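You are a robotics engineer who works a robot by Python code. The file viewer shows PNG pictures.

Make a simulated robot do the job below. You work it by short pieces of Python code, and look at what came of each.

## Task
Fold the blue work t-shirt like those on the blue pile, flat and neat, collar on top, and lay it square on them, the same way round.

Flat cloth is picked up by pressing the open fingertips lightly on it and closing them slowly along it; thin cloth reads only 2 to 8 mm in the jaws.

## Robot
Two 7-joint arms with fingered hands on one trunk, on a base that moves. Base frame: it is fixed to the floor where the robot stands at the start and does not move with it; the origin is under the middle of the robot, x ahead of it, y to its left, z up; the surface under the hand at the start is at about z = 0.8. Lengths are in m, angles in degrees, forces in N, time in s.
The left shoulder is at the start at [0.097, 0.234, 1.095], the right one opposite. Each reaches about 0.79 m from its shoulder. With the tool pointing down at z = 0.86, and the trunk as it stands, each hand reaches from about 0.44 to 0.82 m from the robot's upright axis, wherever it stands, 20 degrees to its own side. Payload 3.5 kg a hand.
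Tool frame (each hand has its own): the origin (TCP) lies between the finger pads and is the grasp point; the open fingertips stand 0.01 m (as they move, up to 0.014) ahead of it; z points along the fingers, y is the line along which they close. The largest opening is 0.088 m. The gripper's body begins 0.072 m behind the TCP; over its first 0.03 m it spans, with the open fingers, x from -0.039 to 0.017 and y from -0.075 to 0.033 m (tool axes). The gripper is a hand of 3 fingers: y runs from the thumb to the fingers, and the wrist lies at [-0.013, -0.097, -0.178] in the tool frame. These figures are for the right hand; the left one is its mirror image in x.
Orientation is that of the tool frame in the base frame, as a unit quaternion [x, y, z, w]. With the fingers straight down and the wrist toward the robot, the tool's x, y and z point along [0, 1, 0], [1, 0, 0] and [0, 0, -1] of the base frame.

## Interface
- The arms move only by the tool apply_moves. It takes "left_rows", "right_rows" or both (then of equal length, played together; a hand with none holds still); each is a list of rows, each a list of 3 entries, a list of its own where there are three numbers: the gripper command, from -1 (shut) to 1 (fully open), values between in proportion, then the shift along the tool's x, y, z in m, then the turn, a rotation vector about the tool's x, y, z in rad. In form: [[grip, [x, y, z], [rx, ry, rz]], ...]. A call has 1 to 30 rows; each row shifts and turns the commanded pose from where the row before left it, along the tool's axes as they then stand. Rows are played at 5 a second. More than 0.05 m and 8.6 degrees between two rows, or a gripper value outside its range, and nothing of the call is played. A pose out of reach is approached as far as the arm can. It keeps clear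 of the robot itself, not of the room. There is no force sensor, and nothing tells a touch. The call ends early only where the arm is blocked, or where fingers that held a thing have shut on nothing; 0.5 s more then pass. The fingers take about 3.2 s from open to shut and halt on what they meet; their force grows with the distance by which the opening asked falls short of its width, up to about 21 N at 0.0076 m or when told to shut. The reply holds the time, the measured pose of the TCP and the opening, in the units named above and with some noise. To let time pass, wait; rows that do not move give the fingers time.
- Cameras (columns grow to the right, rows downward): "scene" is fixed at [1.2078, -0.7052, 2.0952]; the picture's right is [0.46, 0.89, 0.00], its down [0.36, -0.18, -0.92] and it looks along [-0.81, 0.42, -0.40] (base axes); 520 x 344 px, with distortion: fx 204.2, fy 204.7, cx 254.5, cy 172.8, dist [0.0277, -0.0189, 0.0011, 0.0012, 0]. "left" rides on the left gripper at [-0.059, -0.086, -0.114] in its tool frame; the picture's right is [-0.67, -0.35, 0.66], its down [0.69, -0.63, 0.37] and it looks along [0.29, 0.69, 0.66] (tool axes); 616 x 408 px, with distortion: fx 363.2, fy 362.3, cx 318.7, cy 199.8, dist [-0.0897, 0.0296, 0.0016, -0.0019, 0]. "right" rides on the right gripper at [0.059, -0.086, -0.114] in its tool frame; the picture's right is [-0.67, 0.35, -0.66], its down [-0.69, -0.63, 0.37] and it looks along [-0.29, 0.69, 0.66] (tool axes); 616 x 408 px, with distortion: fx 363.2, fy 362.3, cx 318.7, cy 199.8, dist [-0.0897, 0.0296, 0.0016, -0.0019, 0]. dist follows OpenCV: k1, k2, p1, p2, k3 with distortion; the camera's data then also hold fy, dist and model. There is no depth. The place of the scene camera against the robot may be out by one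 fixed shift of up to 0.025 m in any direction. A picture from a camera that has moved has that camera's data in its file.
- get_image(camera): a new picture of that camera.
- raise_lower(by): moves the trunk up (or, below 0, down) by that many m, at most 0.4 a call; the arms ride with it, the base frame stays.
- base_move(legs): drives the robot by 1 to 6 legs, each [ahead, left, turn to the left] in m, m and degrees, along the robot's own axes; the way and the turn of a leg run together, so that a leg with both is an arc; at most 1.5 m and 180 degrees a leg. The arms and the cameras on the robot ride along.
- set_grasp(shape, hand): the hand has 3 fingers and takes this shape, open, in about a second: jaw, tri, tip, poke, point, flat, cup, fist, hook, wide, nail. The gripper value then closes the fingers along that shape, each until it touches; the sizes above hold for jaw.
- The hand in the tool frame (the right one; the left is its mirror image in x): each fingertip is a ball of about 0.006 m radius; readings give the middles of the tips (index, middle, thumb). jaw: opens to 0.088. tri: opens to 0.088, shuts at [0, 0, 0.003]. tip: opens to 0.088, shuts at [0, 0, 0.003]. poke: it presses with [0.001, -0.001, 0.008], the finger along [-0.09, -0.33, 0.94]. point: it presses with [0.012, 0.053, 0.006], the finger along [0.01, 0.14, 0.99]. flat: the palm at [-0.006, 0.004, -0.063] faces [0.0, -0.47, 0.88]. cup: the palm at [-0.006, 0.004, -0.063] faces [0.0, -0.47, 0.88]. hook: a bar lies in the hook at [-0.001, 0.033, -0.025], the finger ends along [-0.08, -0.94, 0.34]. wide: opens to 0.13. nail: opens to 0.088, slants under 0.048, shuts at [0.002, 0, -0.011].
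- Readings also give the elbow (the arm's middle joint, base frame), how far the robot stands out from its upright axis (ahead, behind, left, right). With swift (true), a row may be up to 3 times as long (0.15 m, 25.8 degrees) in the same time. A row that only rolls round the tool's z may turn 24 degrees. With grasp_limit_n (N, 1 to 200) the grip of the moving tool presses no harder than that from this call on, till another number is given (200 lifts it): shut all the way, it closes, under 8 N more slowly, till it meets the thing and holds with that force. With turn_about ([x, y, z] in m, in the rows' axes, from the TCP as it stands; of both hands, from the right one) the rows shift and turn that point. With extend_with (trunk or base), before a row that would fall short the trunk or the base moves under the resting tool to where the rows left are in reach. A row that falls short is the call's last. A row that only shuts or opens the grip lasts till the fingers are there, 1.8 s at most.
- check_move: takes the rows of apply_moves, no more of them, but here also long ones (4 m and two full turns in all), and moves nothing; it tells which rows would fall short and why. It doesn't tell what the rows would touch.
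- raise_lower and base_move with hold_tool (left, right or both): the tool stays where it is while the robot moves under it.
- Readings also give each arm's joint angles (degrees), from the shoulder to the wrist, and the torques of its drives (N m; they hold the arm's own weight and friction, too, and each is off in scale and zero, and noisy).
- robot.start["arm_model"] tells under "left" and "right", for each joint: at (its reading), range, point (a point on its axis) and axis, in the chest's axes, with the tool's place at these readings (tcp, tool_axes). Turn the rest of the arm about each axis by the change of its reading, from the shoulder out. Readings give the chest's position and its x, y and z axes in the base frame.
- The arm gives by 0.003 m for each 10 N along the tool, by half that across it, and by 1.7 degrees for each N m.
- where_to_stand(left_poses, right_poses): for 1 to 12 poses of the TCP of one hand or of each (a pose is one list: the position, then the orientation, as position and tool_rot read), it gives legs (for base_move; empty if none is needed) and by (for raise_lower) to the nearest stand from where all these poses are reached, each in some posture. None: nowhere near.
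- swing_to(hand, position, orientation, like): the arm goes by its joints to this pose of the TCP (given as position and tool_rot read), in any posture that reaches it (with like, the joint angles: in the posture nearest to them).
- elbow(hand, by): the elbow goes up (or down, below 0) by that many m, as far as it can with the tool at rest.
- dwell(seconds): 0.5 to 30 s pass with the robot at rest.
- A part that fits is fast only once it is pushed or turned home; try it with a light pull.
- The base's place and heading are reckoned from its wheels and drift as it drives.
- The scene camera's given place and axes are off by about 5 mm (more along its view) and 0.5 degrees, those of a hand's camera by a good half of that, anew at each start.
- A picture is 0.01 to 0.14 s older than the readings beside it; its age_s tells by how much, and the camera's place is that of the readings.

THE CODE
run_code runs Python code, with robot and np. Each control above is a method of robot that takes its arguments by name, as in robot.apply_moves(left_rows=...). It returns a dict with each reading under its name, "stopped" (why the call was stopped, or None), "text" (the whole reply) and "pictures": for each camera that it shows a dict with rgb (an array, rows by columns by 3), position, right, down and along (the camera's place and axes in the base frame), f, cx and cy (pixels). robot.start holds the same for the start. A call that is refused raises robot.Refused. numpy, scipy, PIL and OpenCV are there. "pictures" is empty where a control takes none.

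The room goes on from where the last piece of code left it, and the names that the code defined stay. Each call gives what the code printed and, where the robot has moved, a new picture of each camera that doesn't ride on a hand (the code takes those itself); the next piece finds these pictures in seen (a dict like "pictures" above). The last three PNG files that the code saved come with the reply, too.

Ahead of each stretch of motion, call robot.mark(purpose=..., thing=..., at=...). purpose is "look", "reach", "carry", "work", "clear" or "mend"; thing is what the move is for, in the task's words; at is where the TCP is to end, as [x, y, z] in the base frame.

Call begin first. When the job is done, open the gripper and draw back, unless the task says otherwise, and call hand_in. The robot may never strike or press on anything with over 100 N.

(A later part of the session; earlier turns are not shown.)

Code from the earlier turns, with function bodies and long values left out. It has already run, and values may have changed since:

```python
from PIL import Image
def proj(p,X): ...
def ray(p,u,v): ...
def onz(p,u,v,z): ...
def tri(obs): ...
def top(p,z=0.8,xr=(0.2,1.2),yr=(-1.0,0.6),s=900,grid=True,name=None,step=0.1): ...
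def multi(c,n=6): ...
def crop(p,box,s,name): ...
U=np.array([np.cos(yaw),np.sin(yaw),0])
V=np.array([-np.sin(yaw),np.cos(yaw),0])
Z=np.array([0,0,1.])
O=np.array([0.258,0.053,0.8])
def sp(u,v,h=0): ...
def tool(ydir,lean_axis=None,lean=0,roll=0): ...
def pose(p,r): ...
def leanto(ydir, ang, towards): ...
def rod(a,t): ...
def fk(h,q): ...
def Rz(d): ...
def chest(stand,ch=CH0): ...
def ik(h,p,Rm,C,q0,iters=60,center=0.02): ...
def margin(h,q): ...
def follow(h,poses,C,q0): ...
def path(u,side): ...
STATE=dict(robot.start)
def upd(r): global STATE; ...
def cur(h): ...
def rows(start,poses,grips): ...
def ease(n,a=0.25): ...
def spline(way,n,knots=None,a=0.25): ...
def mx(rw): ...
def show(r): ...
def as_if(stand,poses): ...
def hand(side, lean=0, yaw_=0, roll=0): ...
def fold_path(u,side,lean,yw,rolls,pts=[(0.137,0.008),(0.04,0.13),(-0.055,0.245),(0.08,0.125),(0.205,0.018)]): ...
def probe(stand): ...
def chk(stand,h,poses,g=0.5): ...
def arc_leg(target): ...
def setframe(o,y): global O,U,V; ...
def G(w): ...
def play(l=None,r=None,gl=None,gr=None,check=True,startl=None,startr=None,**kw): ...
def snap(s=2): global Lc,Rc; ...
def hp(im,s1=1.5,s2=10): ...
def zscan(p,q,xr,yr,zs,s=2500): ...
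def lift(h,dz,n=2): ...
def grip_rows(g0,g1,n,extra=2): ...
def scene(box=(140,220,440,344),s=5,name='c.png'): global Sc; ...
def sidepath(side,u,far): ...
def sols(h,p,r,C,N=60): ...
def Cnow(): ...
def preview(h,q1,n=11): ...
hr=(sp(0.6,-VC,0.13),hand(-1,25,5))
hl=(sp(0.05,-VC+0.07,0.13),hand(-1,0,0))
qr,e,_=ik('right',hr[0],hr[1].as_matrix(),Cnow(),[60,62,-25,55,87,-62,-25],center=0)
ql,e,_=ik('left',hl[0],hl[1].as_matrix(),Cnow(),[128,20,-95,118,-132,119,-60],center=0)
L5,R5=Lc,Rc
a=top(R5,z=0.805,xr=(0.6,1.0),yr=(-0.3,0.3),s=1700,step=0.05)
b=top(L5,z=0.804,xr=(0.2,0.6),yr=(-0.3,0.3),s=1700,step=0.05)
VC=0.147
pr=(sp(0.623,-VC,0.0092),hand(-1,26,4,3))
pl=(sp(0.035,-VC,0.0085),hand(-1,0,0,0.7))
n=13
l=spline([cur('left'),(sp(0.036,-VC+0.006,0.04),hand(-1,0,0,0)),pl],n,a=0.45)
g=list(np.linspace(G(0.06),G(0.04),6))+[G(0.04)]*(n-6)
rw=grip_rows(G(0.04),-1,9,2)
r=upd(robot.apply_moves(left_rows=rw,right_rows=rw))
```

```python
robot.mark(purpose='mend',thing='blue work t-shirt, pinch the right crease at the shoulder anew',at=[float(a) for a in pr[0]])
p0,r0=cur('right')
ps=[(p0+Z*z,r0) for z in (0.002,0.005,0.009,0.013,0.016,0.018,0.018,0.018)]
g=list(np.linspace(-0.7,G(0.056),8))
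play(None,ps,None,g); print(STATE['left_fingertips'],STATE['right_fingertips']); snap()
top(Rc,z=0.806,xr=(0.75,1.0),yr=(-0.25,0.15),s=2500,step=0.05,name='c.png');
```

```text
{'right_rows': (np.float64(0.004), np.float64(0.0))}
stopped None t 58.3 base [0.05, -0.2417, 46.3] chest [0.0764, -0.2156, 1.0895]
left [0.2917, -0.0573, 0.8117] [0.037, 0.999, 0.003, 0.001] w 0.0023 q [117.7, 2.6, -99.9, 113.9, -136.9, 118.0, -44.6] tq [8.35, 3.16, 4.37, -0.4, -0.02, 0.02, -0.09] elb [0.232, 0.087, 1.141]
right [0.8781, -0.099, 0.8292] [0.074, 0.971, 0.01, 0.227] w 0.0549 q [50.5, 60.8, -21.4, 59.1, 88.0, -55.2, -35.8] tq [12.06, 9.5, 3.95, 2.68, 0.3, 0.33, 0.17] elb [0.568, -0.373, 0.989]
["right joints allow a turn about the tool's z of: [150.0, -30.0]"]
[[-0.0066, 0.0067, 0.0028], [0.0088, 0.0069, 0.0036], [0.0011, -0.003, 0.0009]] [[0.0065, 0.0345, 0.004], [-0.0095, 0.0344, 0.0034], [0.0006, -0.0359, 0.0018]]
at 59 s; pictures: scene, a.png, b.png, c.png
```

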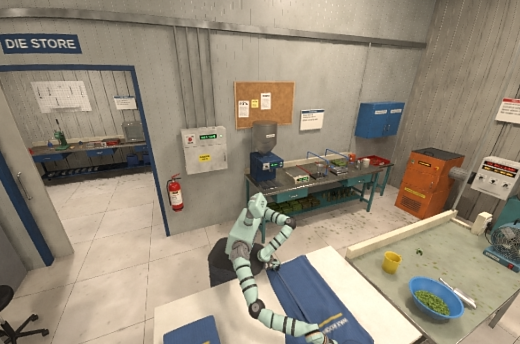

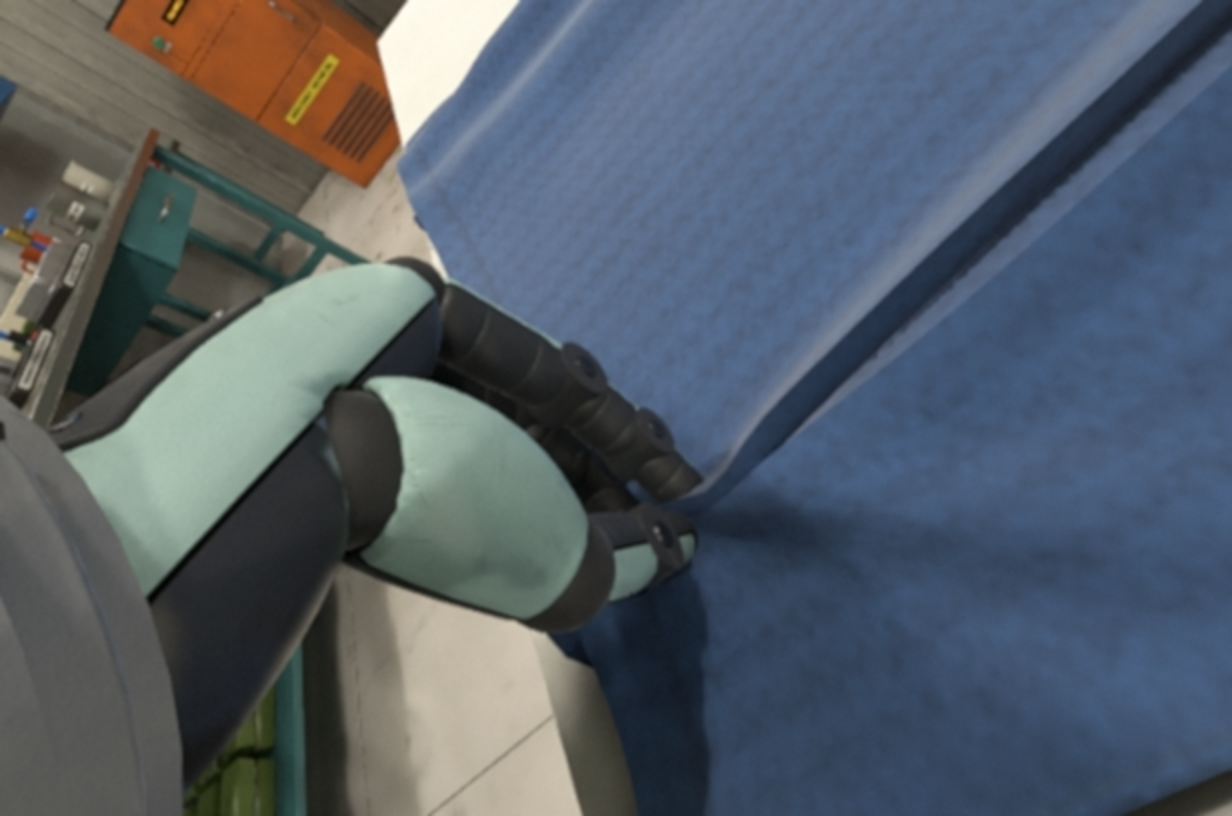

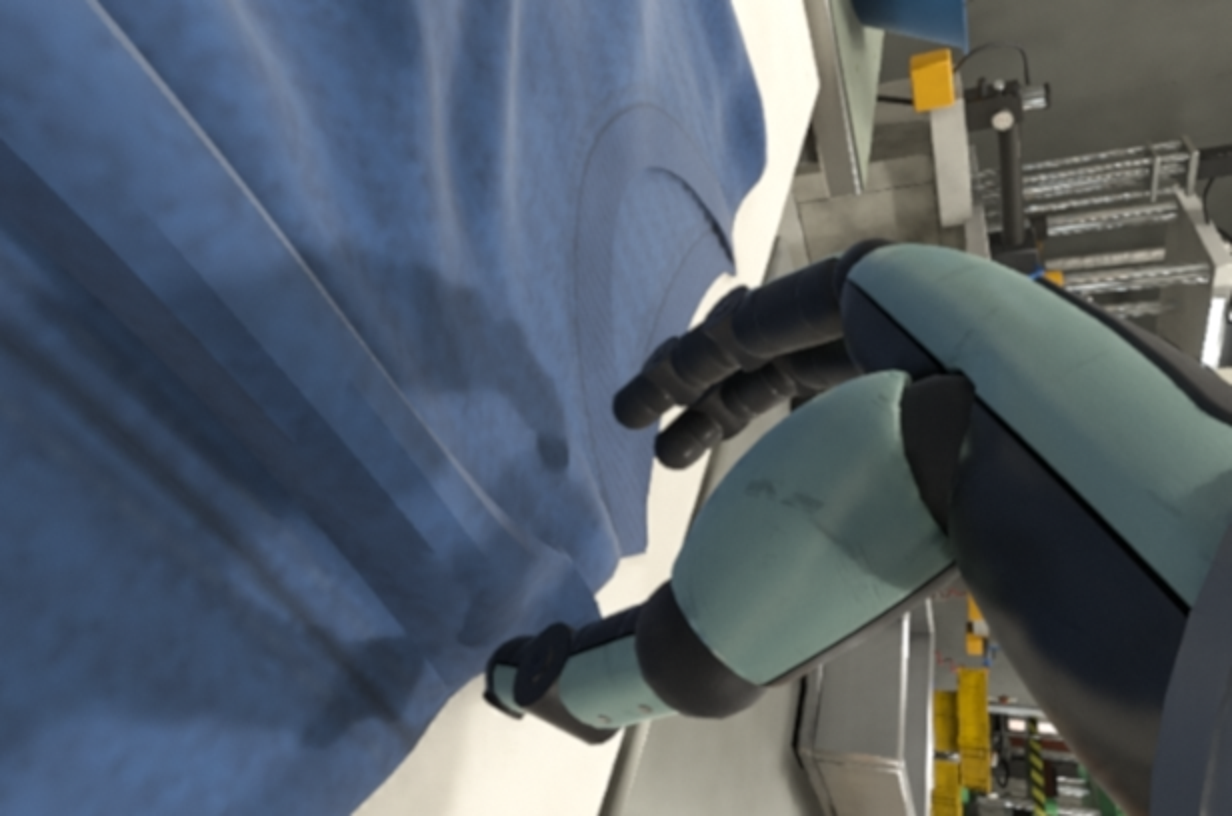

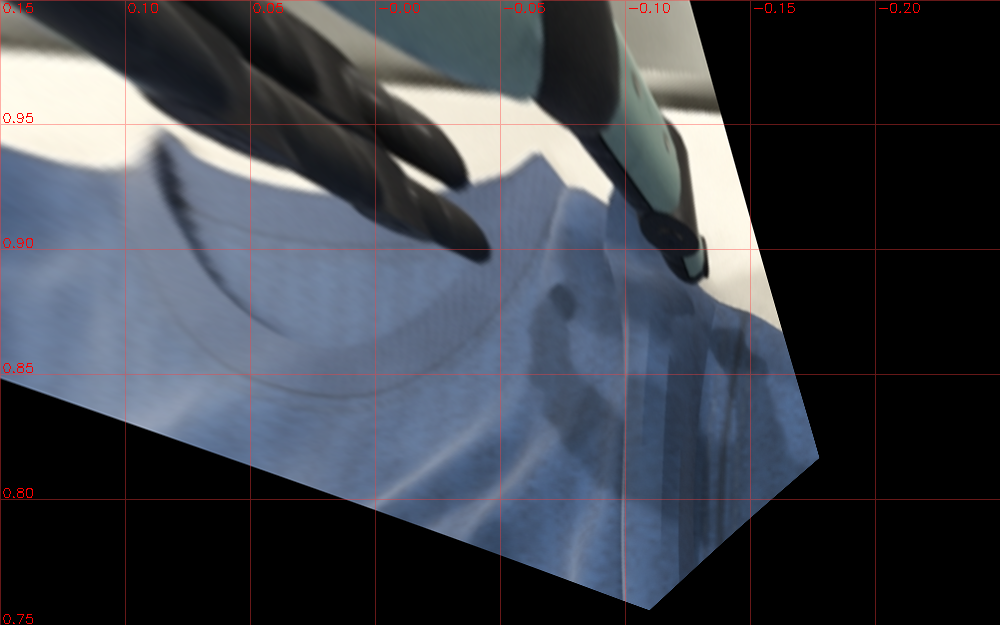

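```python
pr=(np.array([0.86,-0.108,0.8092]),hand(-1,24,4,3))
r=spline([cur('right'),(np.array([0.864,-0.107,0.822]),hand(-1,24,4,3)),pr],7,a=0.4)
g=[G(0.047),G(0.04),G(0.038)]+[G(0.038)]*4
l=[cur('left')]*7
play(l,r,-1,g,grasp_limit_n=9); print(STATE['left_fingertips'],STATE['right_fingertips']); snap()
```

```text
{'left_rows': (np.float64(0.0), np.float64(0.0)), 'right_rows': (np.float64(0.0063), np.float64(0.7))}
stopped None t 60.4 base [0.05, -0.2417, 46.3] chest [0.076, -0.2157, 1.0896]
left [0.2922, -0.0574, 0.812] [0.037, 0.999, 0.003, 0.002] w 0.0008 q [117.7, 2.5, -99.9, 113.7, -137.0, 118.0, -44.7] tq [7.78, 2.6, 4.16, 0.01, 0.24, 0.04, -0.21] elb [0.232, 0.087, 1.141]
right [0.8594, -0.1074, 0.8113] [0.075, 0.975, 0.012, 0.211] w 0.0382 q [45.7, 61.9, -20.8, 64.1, 88.2, -54.0, -33.1] tq [9.66, 8.66, 3.34, 2.02, 0.24, -0.19, 0.17] elb [0.562, -0.391, 0.98]
["left joints allow a turn about the tool's z of: [70.0, -230.0]", "right joints allow a turn about the tool's z of: [160.0, -40.0]"]
[[-0.0037, 0.0066, 0.0035], [0.0088, 0.0069, 0.0036], [0.001, -0.0057, 0.0022]] [[0.0047, 0.0248, 0.0024], [-0.0092, 0.0254, 0.003], [-0.0013, -0.025, 0.0015]]
at 61 s; pictures: scene, a.png, b.png
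```

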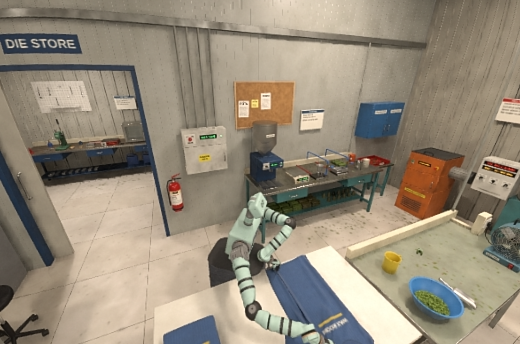

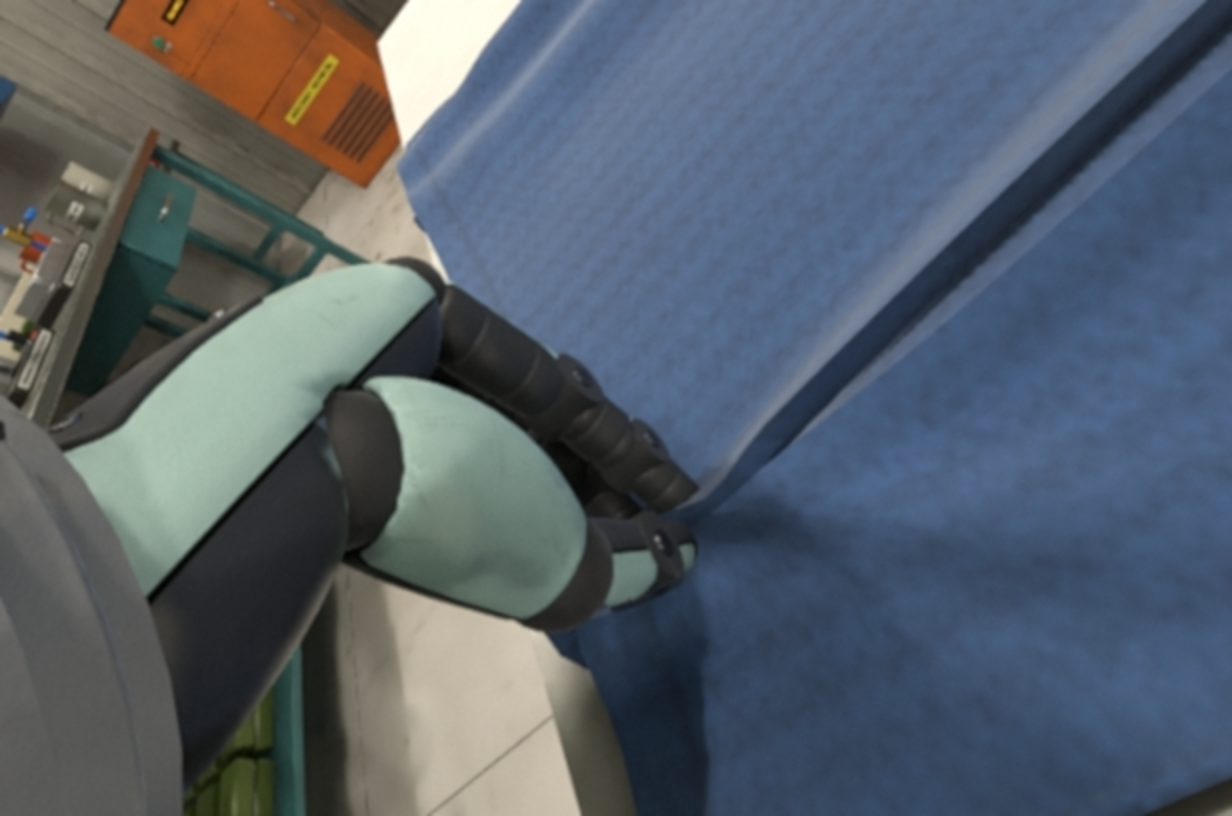

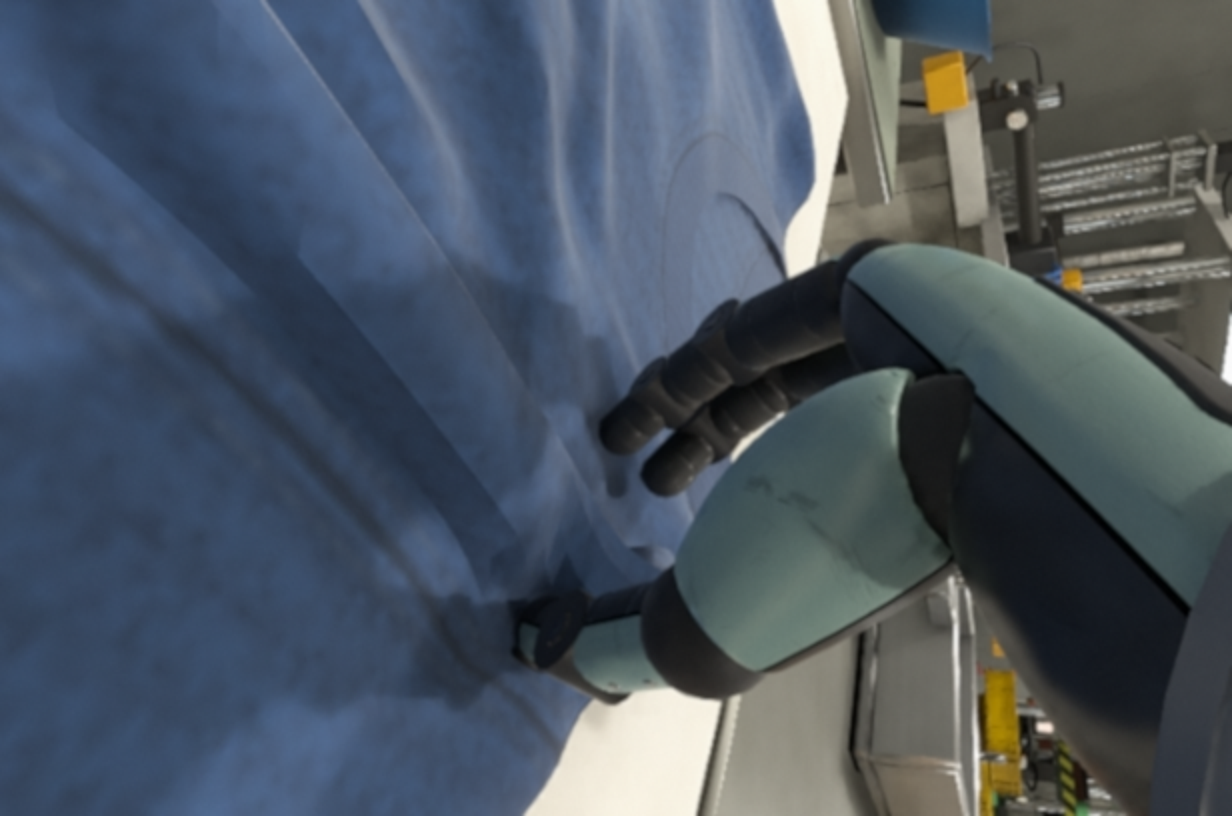

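```python
p0,r0=cur('left'); r0=hand(-1,0,0,0.7)
robot.mark(purpose='mend',thing='blue work t-shirt, pinch the right crease at the hem anew',at=[float(p0[0]),float(p0[1]),0.8085])
zs_=[0.814,0.818,0.822,0.824,0.824,0.822,0.817,0.812,0.8085]
ps=[(np.array([p0[0]+0.003*i/8,p0[1],z]),r0) for i,z in enumerate(zs_)]
g=[G(0.013),G(0.02),G(0.028),G(0.035),G(0.04)]+[G(0.04)]*4
play(ps,None,g,None); print(STATE['left_fingertips'],STATE['right_fingertips']); snap()
```

```text
{'left_rows': (np.float64(0.005), np.float64(0.5))}
stopped None t 63.6 base [0.05, -0.2417, 46.3] chest [0.0751, -0.216, 1.0897]
left [0.2947, -0.0579, 0.8108] [0.036, 0.999, 0.004, -0.002] w 0.0395 q [117.9, 2.1, -100.2, 112.5, -136.2, 117.4, -45.4] tq [7.33, 2.55, 3.22, -0.35, -0.05, -0.47, -0.12] elb [0.233, 0.085, 1.142]
right [0.8592, -0.1077, 0.8115] [0.074, 0.975, 0.01, 0.212] w 0.0395 q [45.9, 61.8, -20.9, 63.8, 88.2, -54.2, -33.2] tq [9.78, 7.91, 3.27, 1.83, 0.4, -0.04, 0.15] elb [0.562, -0.39, 0.9801]
["left joints allow a turn about the tool's z of: [70.0, -230.0]"]
[[-0.0044, 0.0268, 0.0034], [0.0103, 0.0258, 0.0028], [0.0009, -0.0265, 0.0021]] [[0.0047, 0.0248, 0.0024], [-0.0092, 0.0254, 0.003], [0.0002, -0.0266, 0.0018]]
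at 64 s; pictures: scene, a.png, b.png
```

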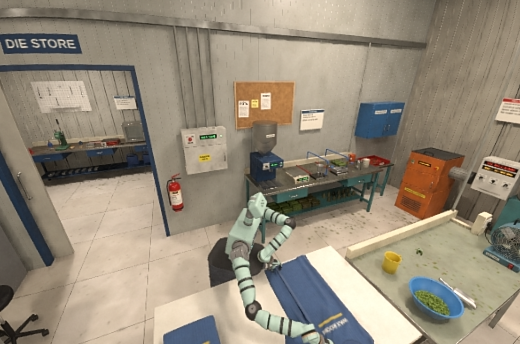

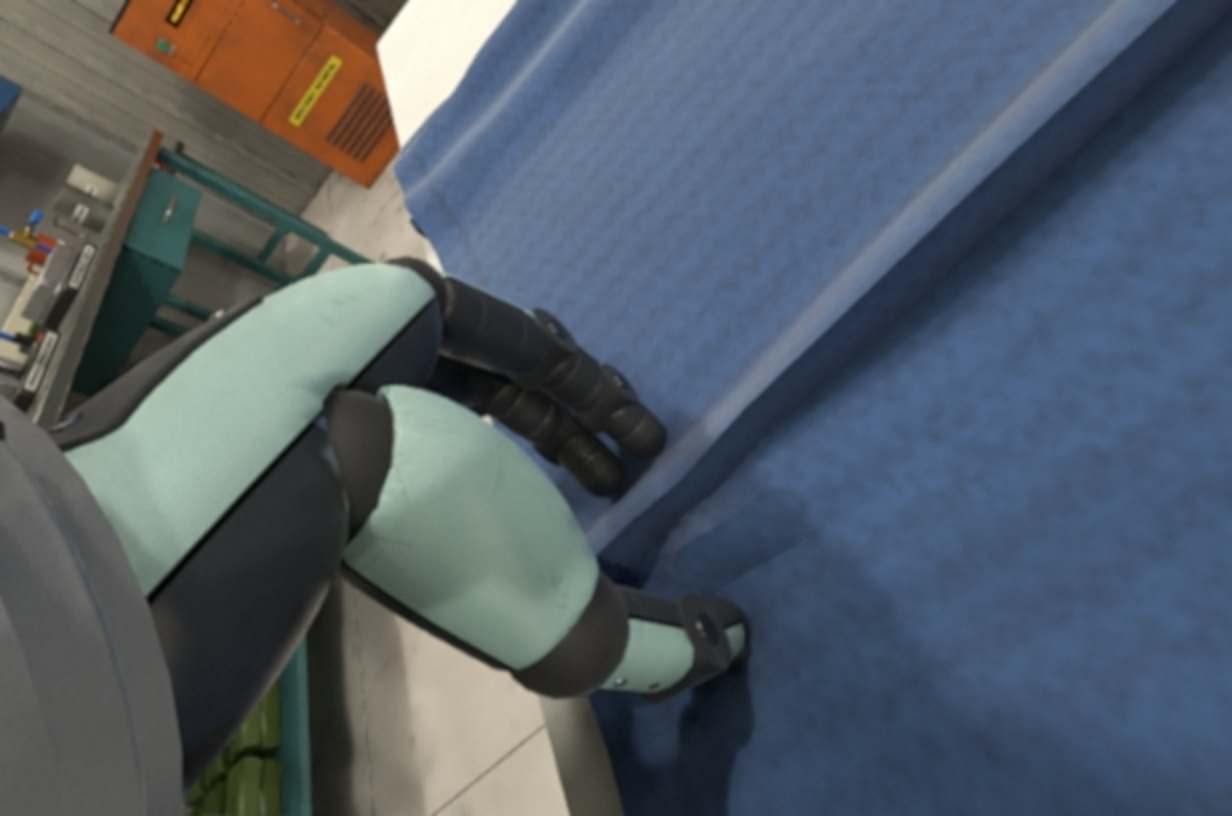

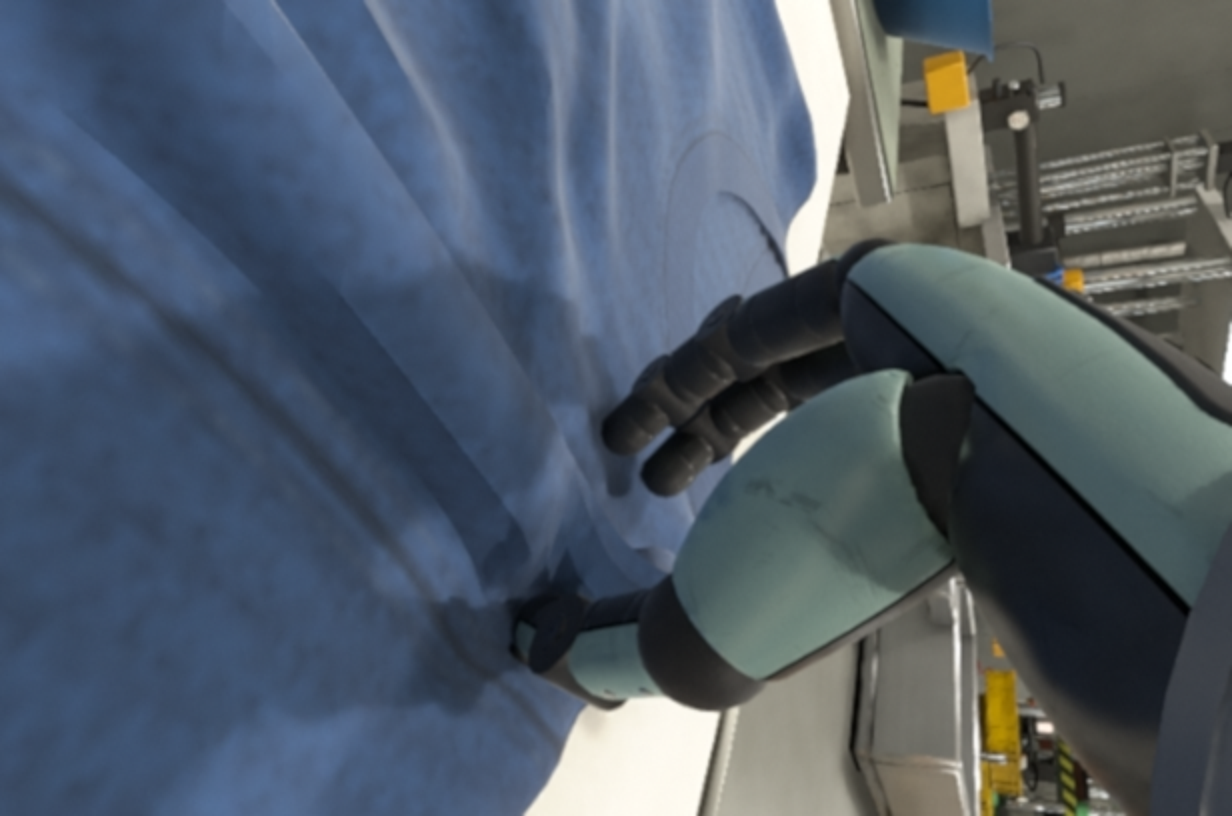

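```python
robot.mark(purpose='work',thing='blue work t-shirt, pinch the right crease',at=[0.86,-0.095,0.809])
n=9
def shiftposes(h,d,n,extra=0):
    p,r=cur(h); return [(p+d*min(1,(i+1)/n),r) for i in range(n+extra)]
g=list(np.linspace(G(0.04),-1,n+1)[1:])+[-1,-1]
play(shiftposes('left',0.013*V,n,2),shiftposes('right',0.015*V,n,2),g,g,grasp_limit_n=12); print(STATE['left_fingertips'],STATE['right_fingertips']); snap()
```

```text
{'left_rows': (np.float64(0.0014), np.float64(0.0)), 'right_rows': (np.float64(0.0017), np.float64(0.0))}
stopped None t 66.4 base [0.05, -0.2417, 46.3] chest [0.0756, -0.2162, 1.0896]
left [0.2962, -0.0454, 0.8101] [0.037, 0.999, 0.005, -0.002] w 0.0099 q [117.8, 4.0, -101.2, 113.4, -136.6, 116.4, -45.7] tq [7.73, 3.05, 3.19, -0.57, 0.07, -0.05, -0.15] elb [0.229, 0.094, 1.144]
right [0.8605, -0.0925, 0.8118] [0.075, 0.975, 0.012, 0.211] w 0.0082 q [48.4, 60.0, -21.9, 61.8, 86.9, -54.4, -32.8] tq [10.21, 9.06, 3.51, 2.2, 0.27, 0.06, 0.13] elb [0.564, -0.376, 0.98]
["left joints allow a turn about the tool's z of: [70.0, -240.0]", "right joints allow a turn about the tool's z of: [150.0, -40.0]"]
[[-0.0043, 0.0093, 0.0012], [0.0092, 0.0092, 0.0018], [-0.0009, -0.0046, 0.0009]] [[0.0034, 0.009, 0.0032], [-0.008, 0.0081, 0.0021], [0.0005, -0.0069, 0.0013]]
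at 67 s; pictures: scene, a.png, b.png
```

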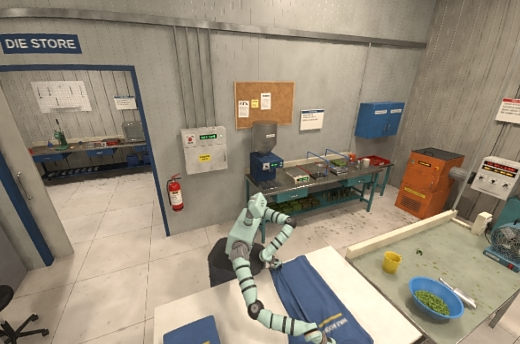

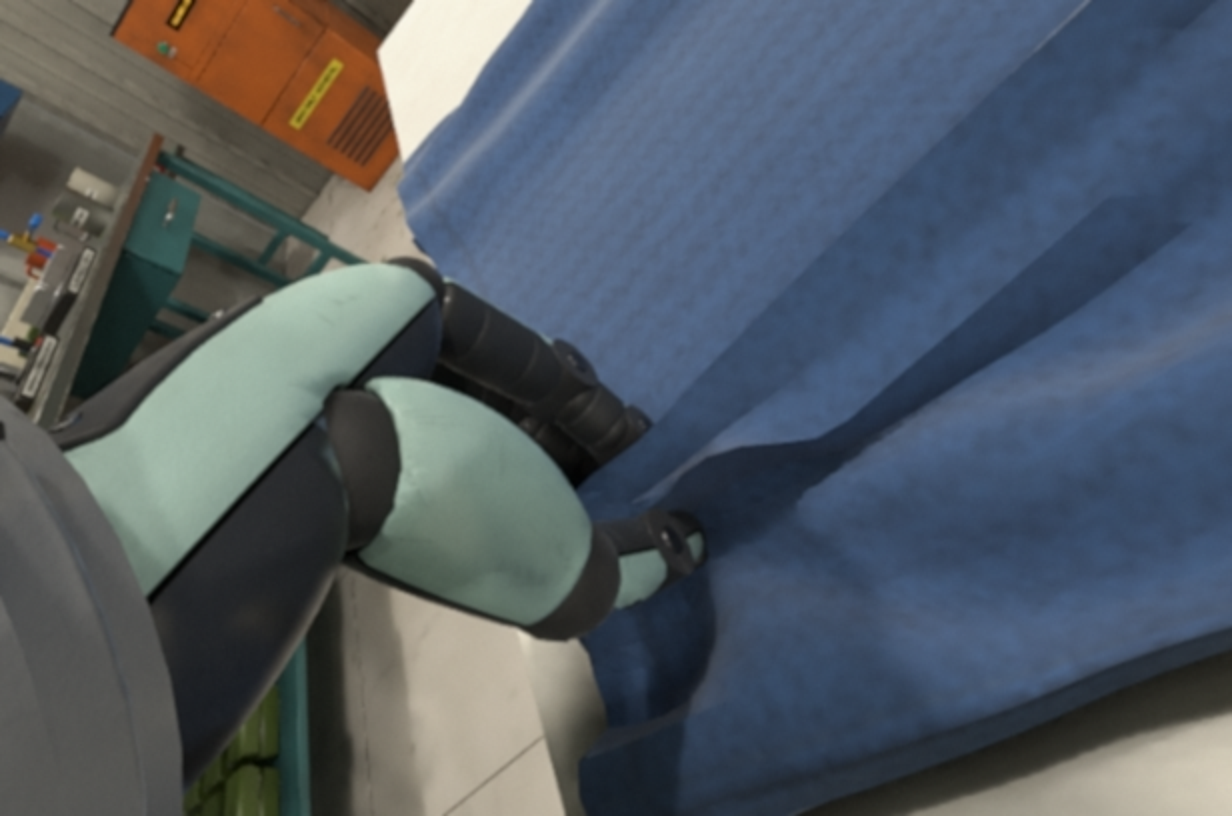

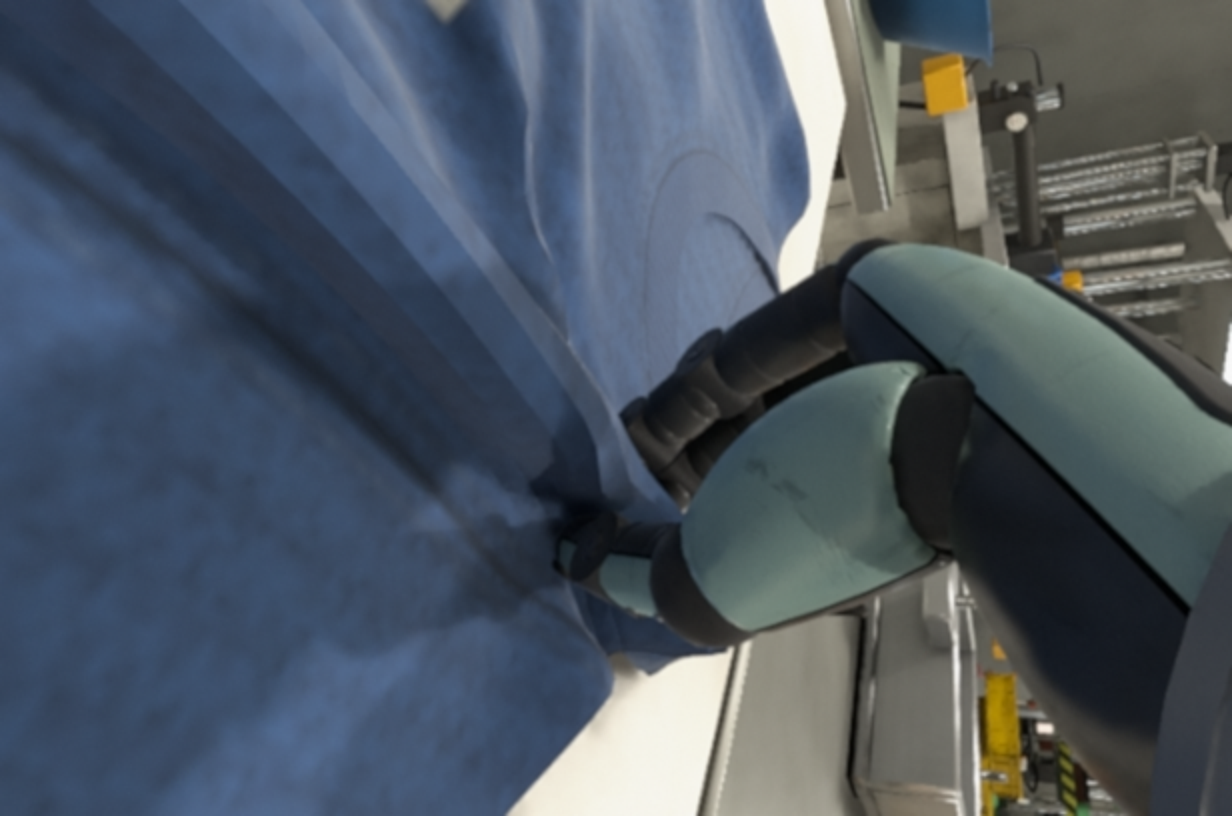

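```python
def uv(p): d=np.array(p)-O; return np.array([d@U,d@V,d[2]]).round(4)
print(uv(cur('left')[0]),uv(cur('right')[0]))
n=17
r=spline([cur('right'),(sp(0.605,-0.115,0.05),hand(-1,26,4,8)),(sp(0.606,-0.02,0.14),hand(-1,34,4,22)),(sp(0.606,0.075,0.222),hand(-1,42,4,38))],n,a=0.3)
l=spline([cur('left'),(sp(0.036,-0.108,0.05),hand(-1,0,0,2)),(sp(0.035,-0.015,0.14),hand(-1,0,0,5)),(sp(0.035,0.075,0.215),hand(-1,0,0,10))],n,a=0.3)
robot.mark(purpose='work',thing='blue work t-shirt, fold the right side under',at=[float(a) for a in r[-1][0]])
play(l,r,-1,-1); print(STATE['left_fingertips'],STATE['right_fingertips']); snap(); scene(box=(170,220,440,344))
```

```text
[ 0.0377 -0.1351  0.0101] [ 0.6039 -0.1427  0.0118]
{'left_rows': (np.float64(0.0223), np.float64(0.9)), 'right_rows': (np.float64(0.0229), np.float64(3.2))}
stopped None t 70.4 base [0.05, -0.2417, 46.3] chest [0.076, -0.2142, 1.0905]
left [0.3062, 0.1644, 1.0125] [0.031, 0.996, 0.089, 0.004] w 0.0097 q [139.6, 44.8, -105.9, 120.1, -131.6, 113.7, -80.8] tq [10.53, 2.23, 4.34, -3.33, -0.14, 0.27, -0.04] elb [0.072, 0.185, 1.302]
right [0.8787, 0.1257, 1.0196] [0.178, 0.873, 0.278, 0.358] w 0.0074 q [72.5, 41.0, -18.3, 50.0, 44.9, -25.8, -17.6] tq [16.75, 6.18, 2.99, 3.61, 0.17, 0.55, 0.03] elb [0.557, -0.233, 1.014]
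["left joints allow a turn about the tool's z of: [90.0, -280.0]", "right joints allow a turn about the tool's z of: [90.0, 0.0]"]
[[-0.0043, 0.0093, 0.0012], [0.0092, 0.0092, 0.0018], [-0.0012, -0.0043, 0.0]] [[0.005, 0.0088, 0.003], [-0.009, 0.0094, 0.0028], [0.0, -0.0068, 0.0014]]
at 71 s; pictures: scene, a.png, b.png, c.png
```

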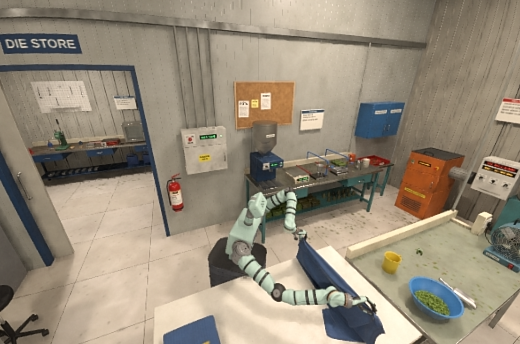

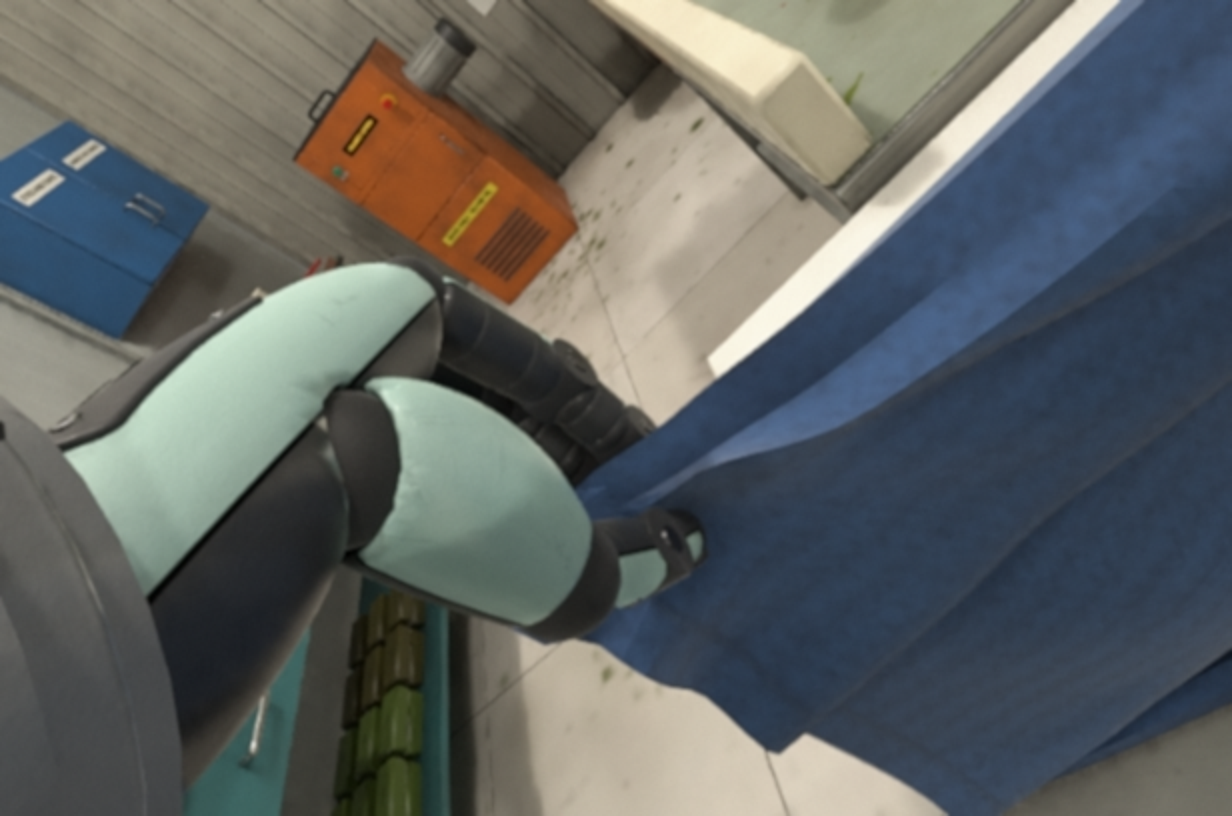

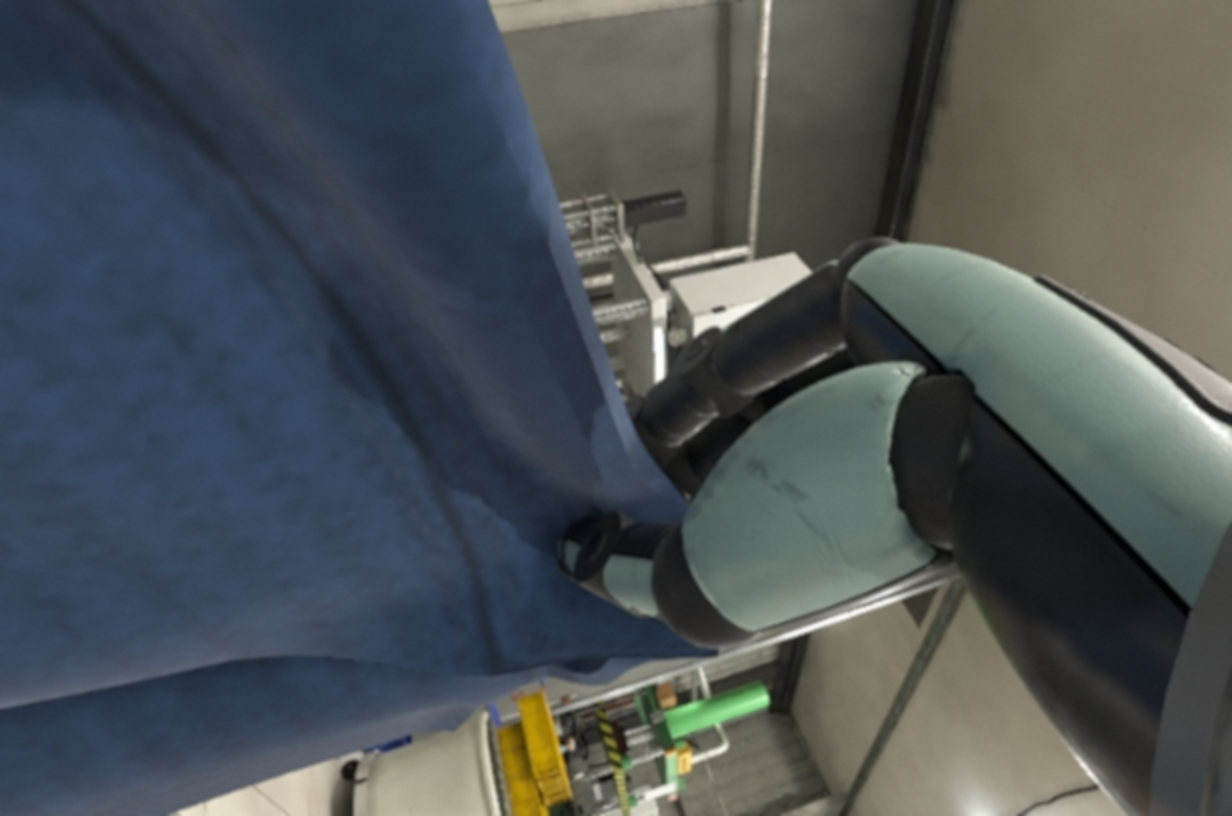

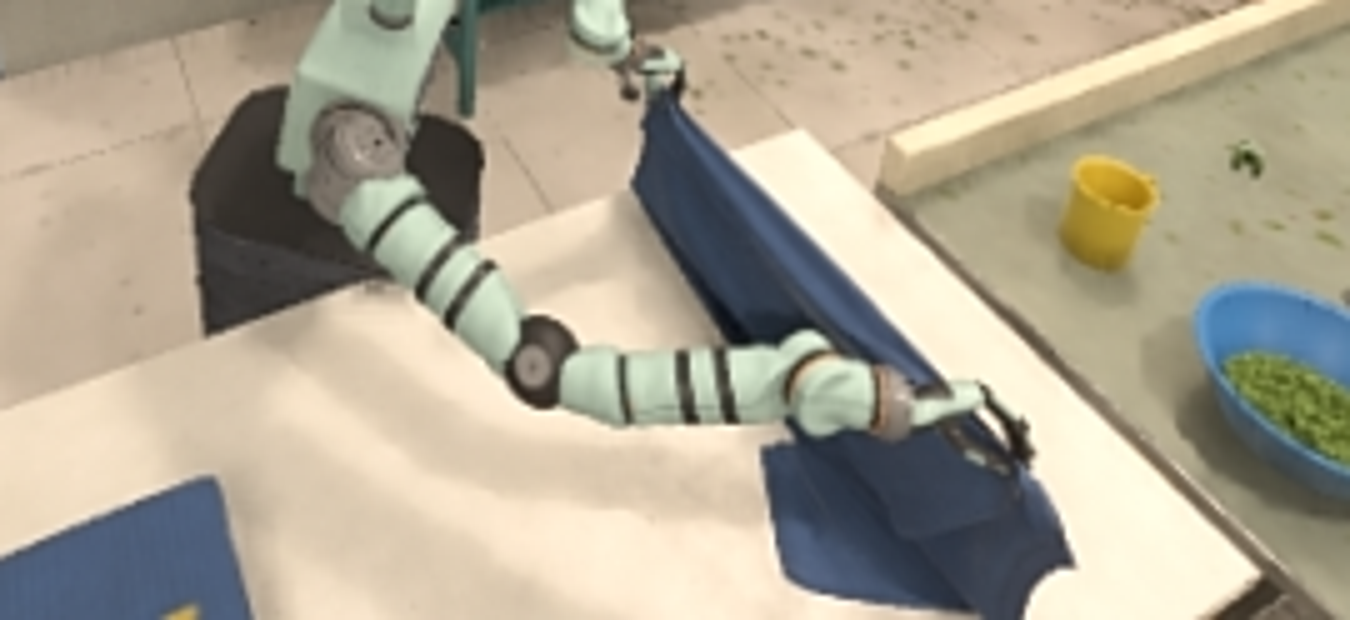

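```python
S6=multi('scene',10); p=dict(S6); p['rgb']=(255*np.clip(S6['rgb']/160.,0,1)**0.7).astype(np.uint8)
crop(p,(285,230,395,344),10,'a.png')
top(p,z=0.806,xr=(0.2,1.0),yr=(-0.2,0.5),s=1300,step=0.05,name='b.png')
for nm,X in (('below far hand, table',sp(0.6,0.075,0)),('sleeve tip if hanging',sp(0.51,0.075,0.03)),('cuff low corner',sp(0.39,0.075,0.11))):
    print(nm,((proj(S6,X+[-0.006,0.008,0])-[285,230])*10).round(0))
```

```text
below far hand, table [ 755. 1069.]
sleeve tip if hanging [638. 880.]
cuff low corner [509. 609.]
at 71 s; pictures: a.png, b.png
```

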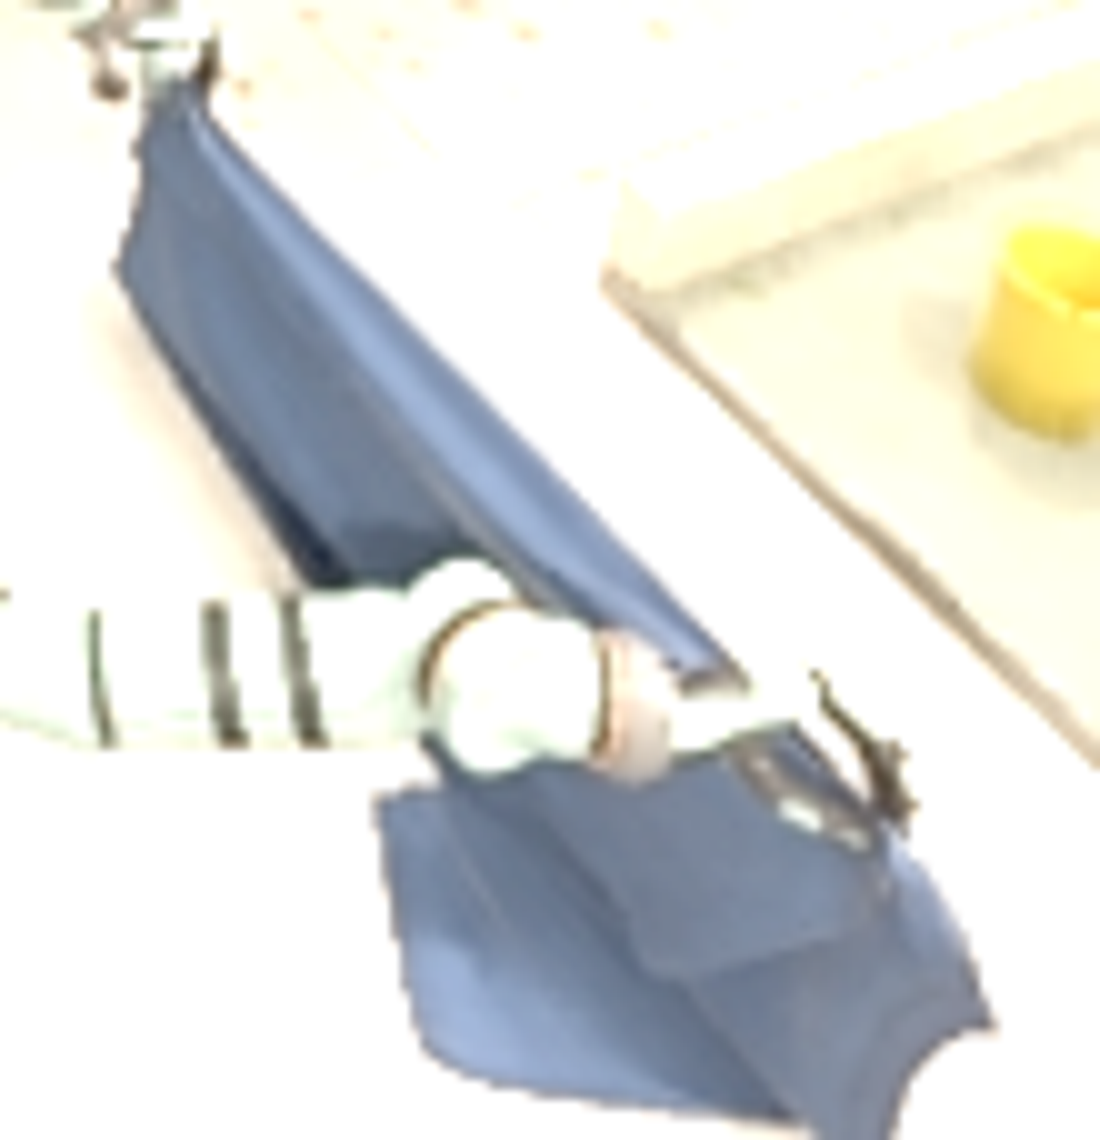

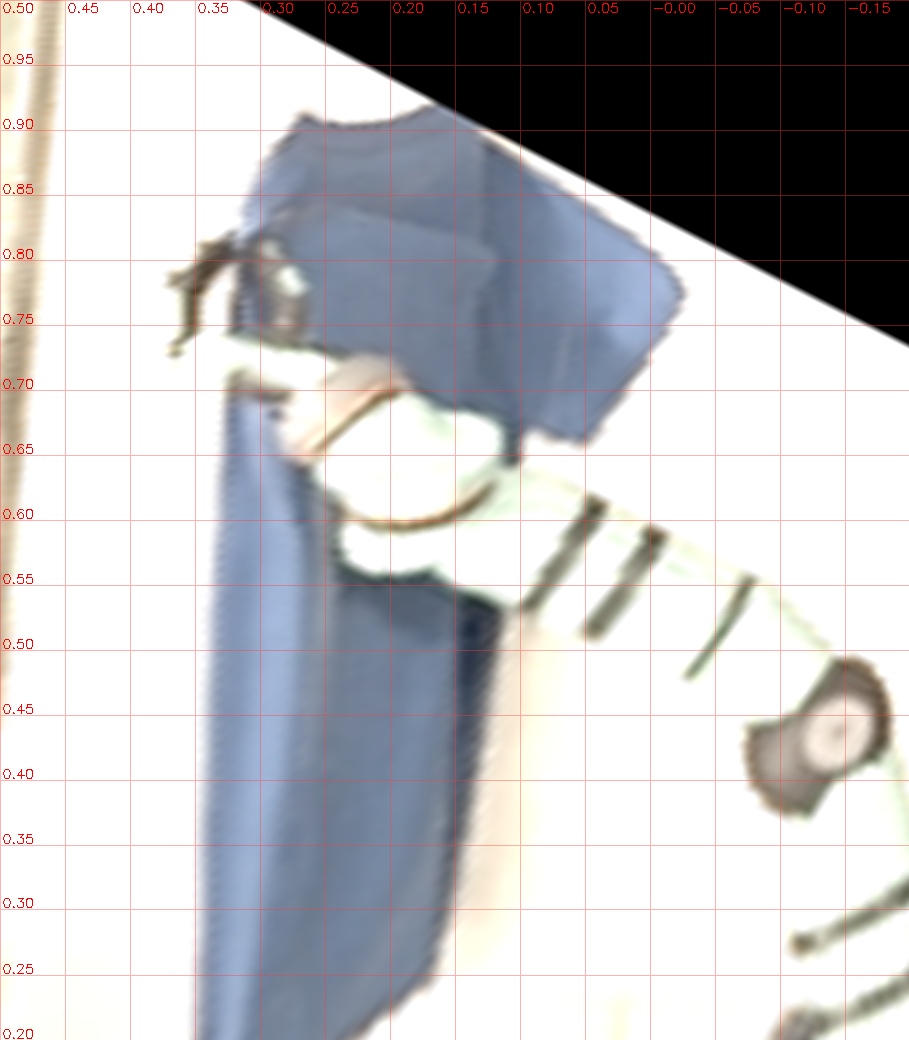

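```python
n=23
prof=[(0.052,0.224),(-0.012,0.155),(-0.078,0.083),(-0.118,0.043)]
r=spline([cur('right')]+[(sp(0.606,v-dv,h+0.003),hand(-1,le,4,ro)) for (v,h),dv,le,ro in zip(prof,(0,0.002,0.004,0.006),(41,36,30,26),(36,30,24,21))]+[(sp(0.606,-0.146,0.023),hand(-1,24,4,20))],n,a=0.25)
for ro in (20,15,10,5,0):
    l=spline([cur('left')]+[(sp(0.035,v,h-dh),hand(-1,0,0,10+(ro-10)*k)) for (v,h),dh,k in zip(prof,(0.008,0.005,0.003,0.002),(0.1,0.4,0.7,0.9))]+[(sp(0.035,-0.139,0.019),hand(-1,0,0,ro))],n,a=0.25)
    t=robot.check_move(left_rows=rows(cur('left'),l,-1),right_rows=rows(cur('right'),r,-1))['text']; print(ro,t[:150])
    if 'fall short' not in t: break
robot.mark(purpose='work',thing='blue work t-shirt, fold the right side under',at=[float(a) for a in r[-1][0]])
play(l,r,-1,-1); snap(); scene(box=(170,220,440,344))
```

```text
20 left hand would fall short: row 17, 19, 20, 21, 22, 23 (row 17: the arm would meet the robot's body; short by 0.007 m and 0.0 degrees; no clear postur
15 left hand would fall short: row 19 (row 19: the arm would meet the robot's body; short by 0.015 m and 0.0 degrees; no clear posture reaches the last p
10 every row is in reach
left fingertips at the last pose, as now bent (base frame): [[0.299, -0.04, 0.819], [0.285, -0.039, 0.819], [0.294, -0.054, 0.81
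{'left_rows': (np.float64(0.0182), np.float64(0.2)), 'right_rows': (np.float64(0.019), np.float64(1.4))}
stopped None t 76.5 base [0.05, -0.2417, 46.3] chest [0.0764, -0.216, 1.0902]
left [0.2926, -0.0497, 0.8192] [0.036, 0.996, 0.086, 0.002] w 0.0097 q [113.3, -1.3, -98.5, 110.9, -154.5, 141.0, -58.9] tq [9.07, 3.56, 5.53, 0.55, 0.11, 0.25, -0.09] elb [0.237, 0.077, 1.114]
right [0.8622, -0.0968, 0.8228] [0.103, 0.958, 0.154, 0.217] w 0.0072 q [38.4, 60.3, -13.4, 65.3, 99.7, -39.6, -48.9] tq [11.18, 10.39, 4.36, 2.5, 0.3, 0.32, 0.13] elb [0.549, -0.41, 0.96]
["left joints allow a turn about the tool's z of: [80.0, -230.0]", "right joints allow a turn about the tool's z of: [10.0, -50.0]"]
at 77 s; pictures: scene, a.png, b.png, c.png
```

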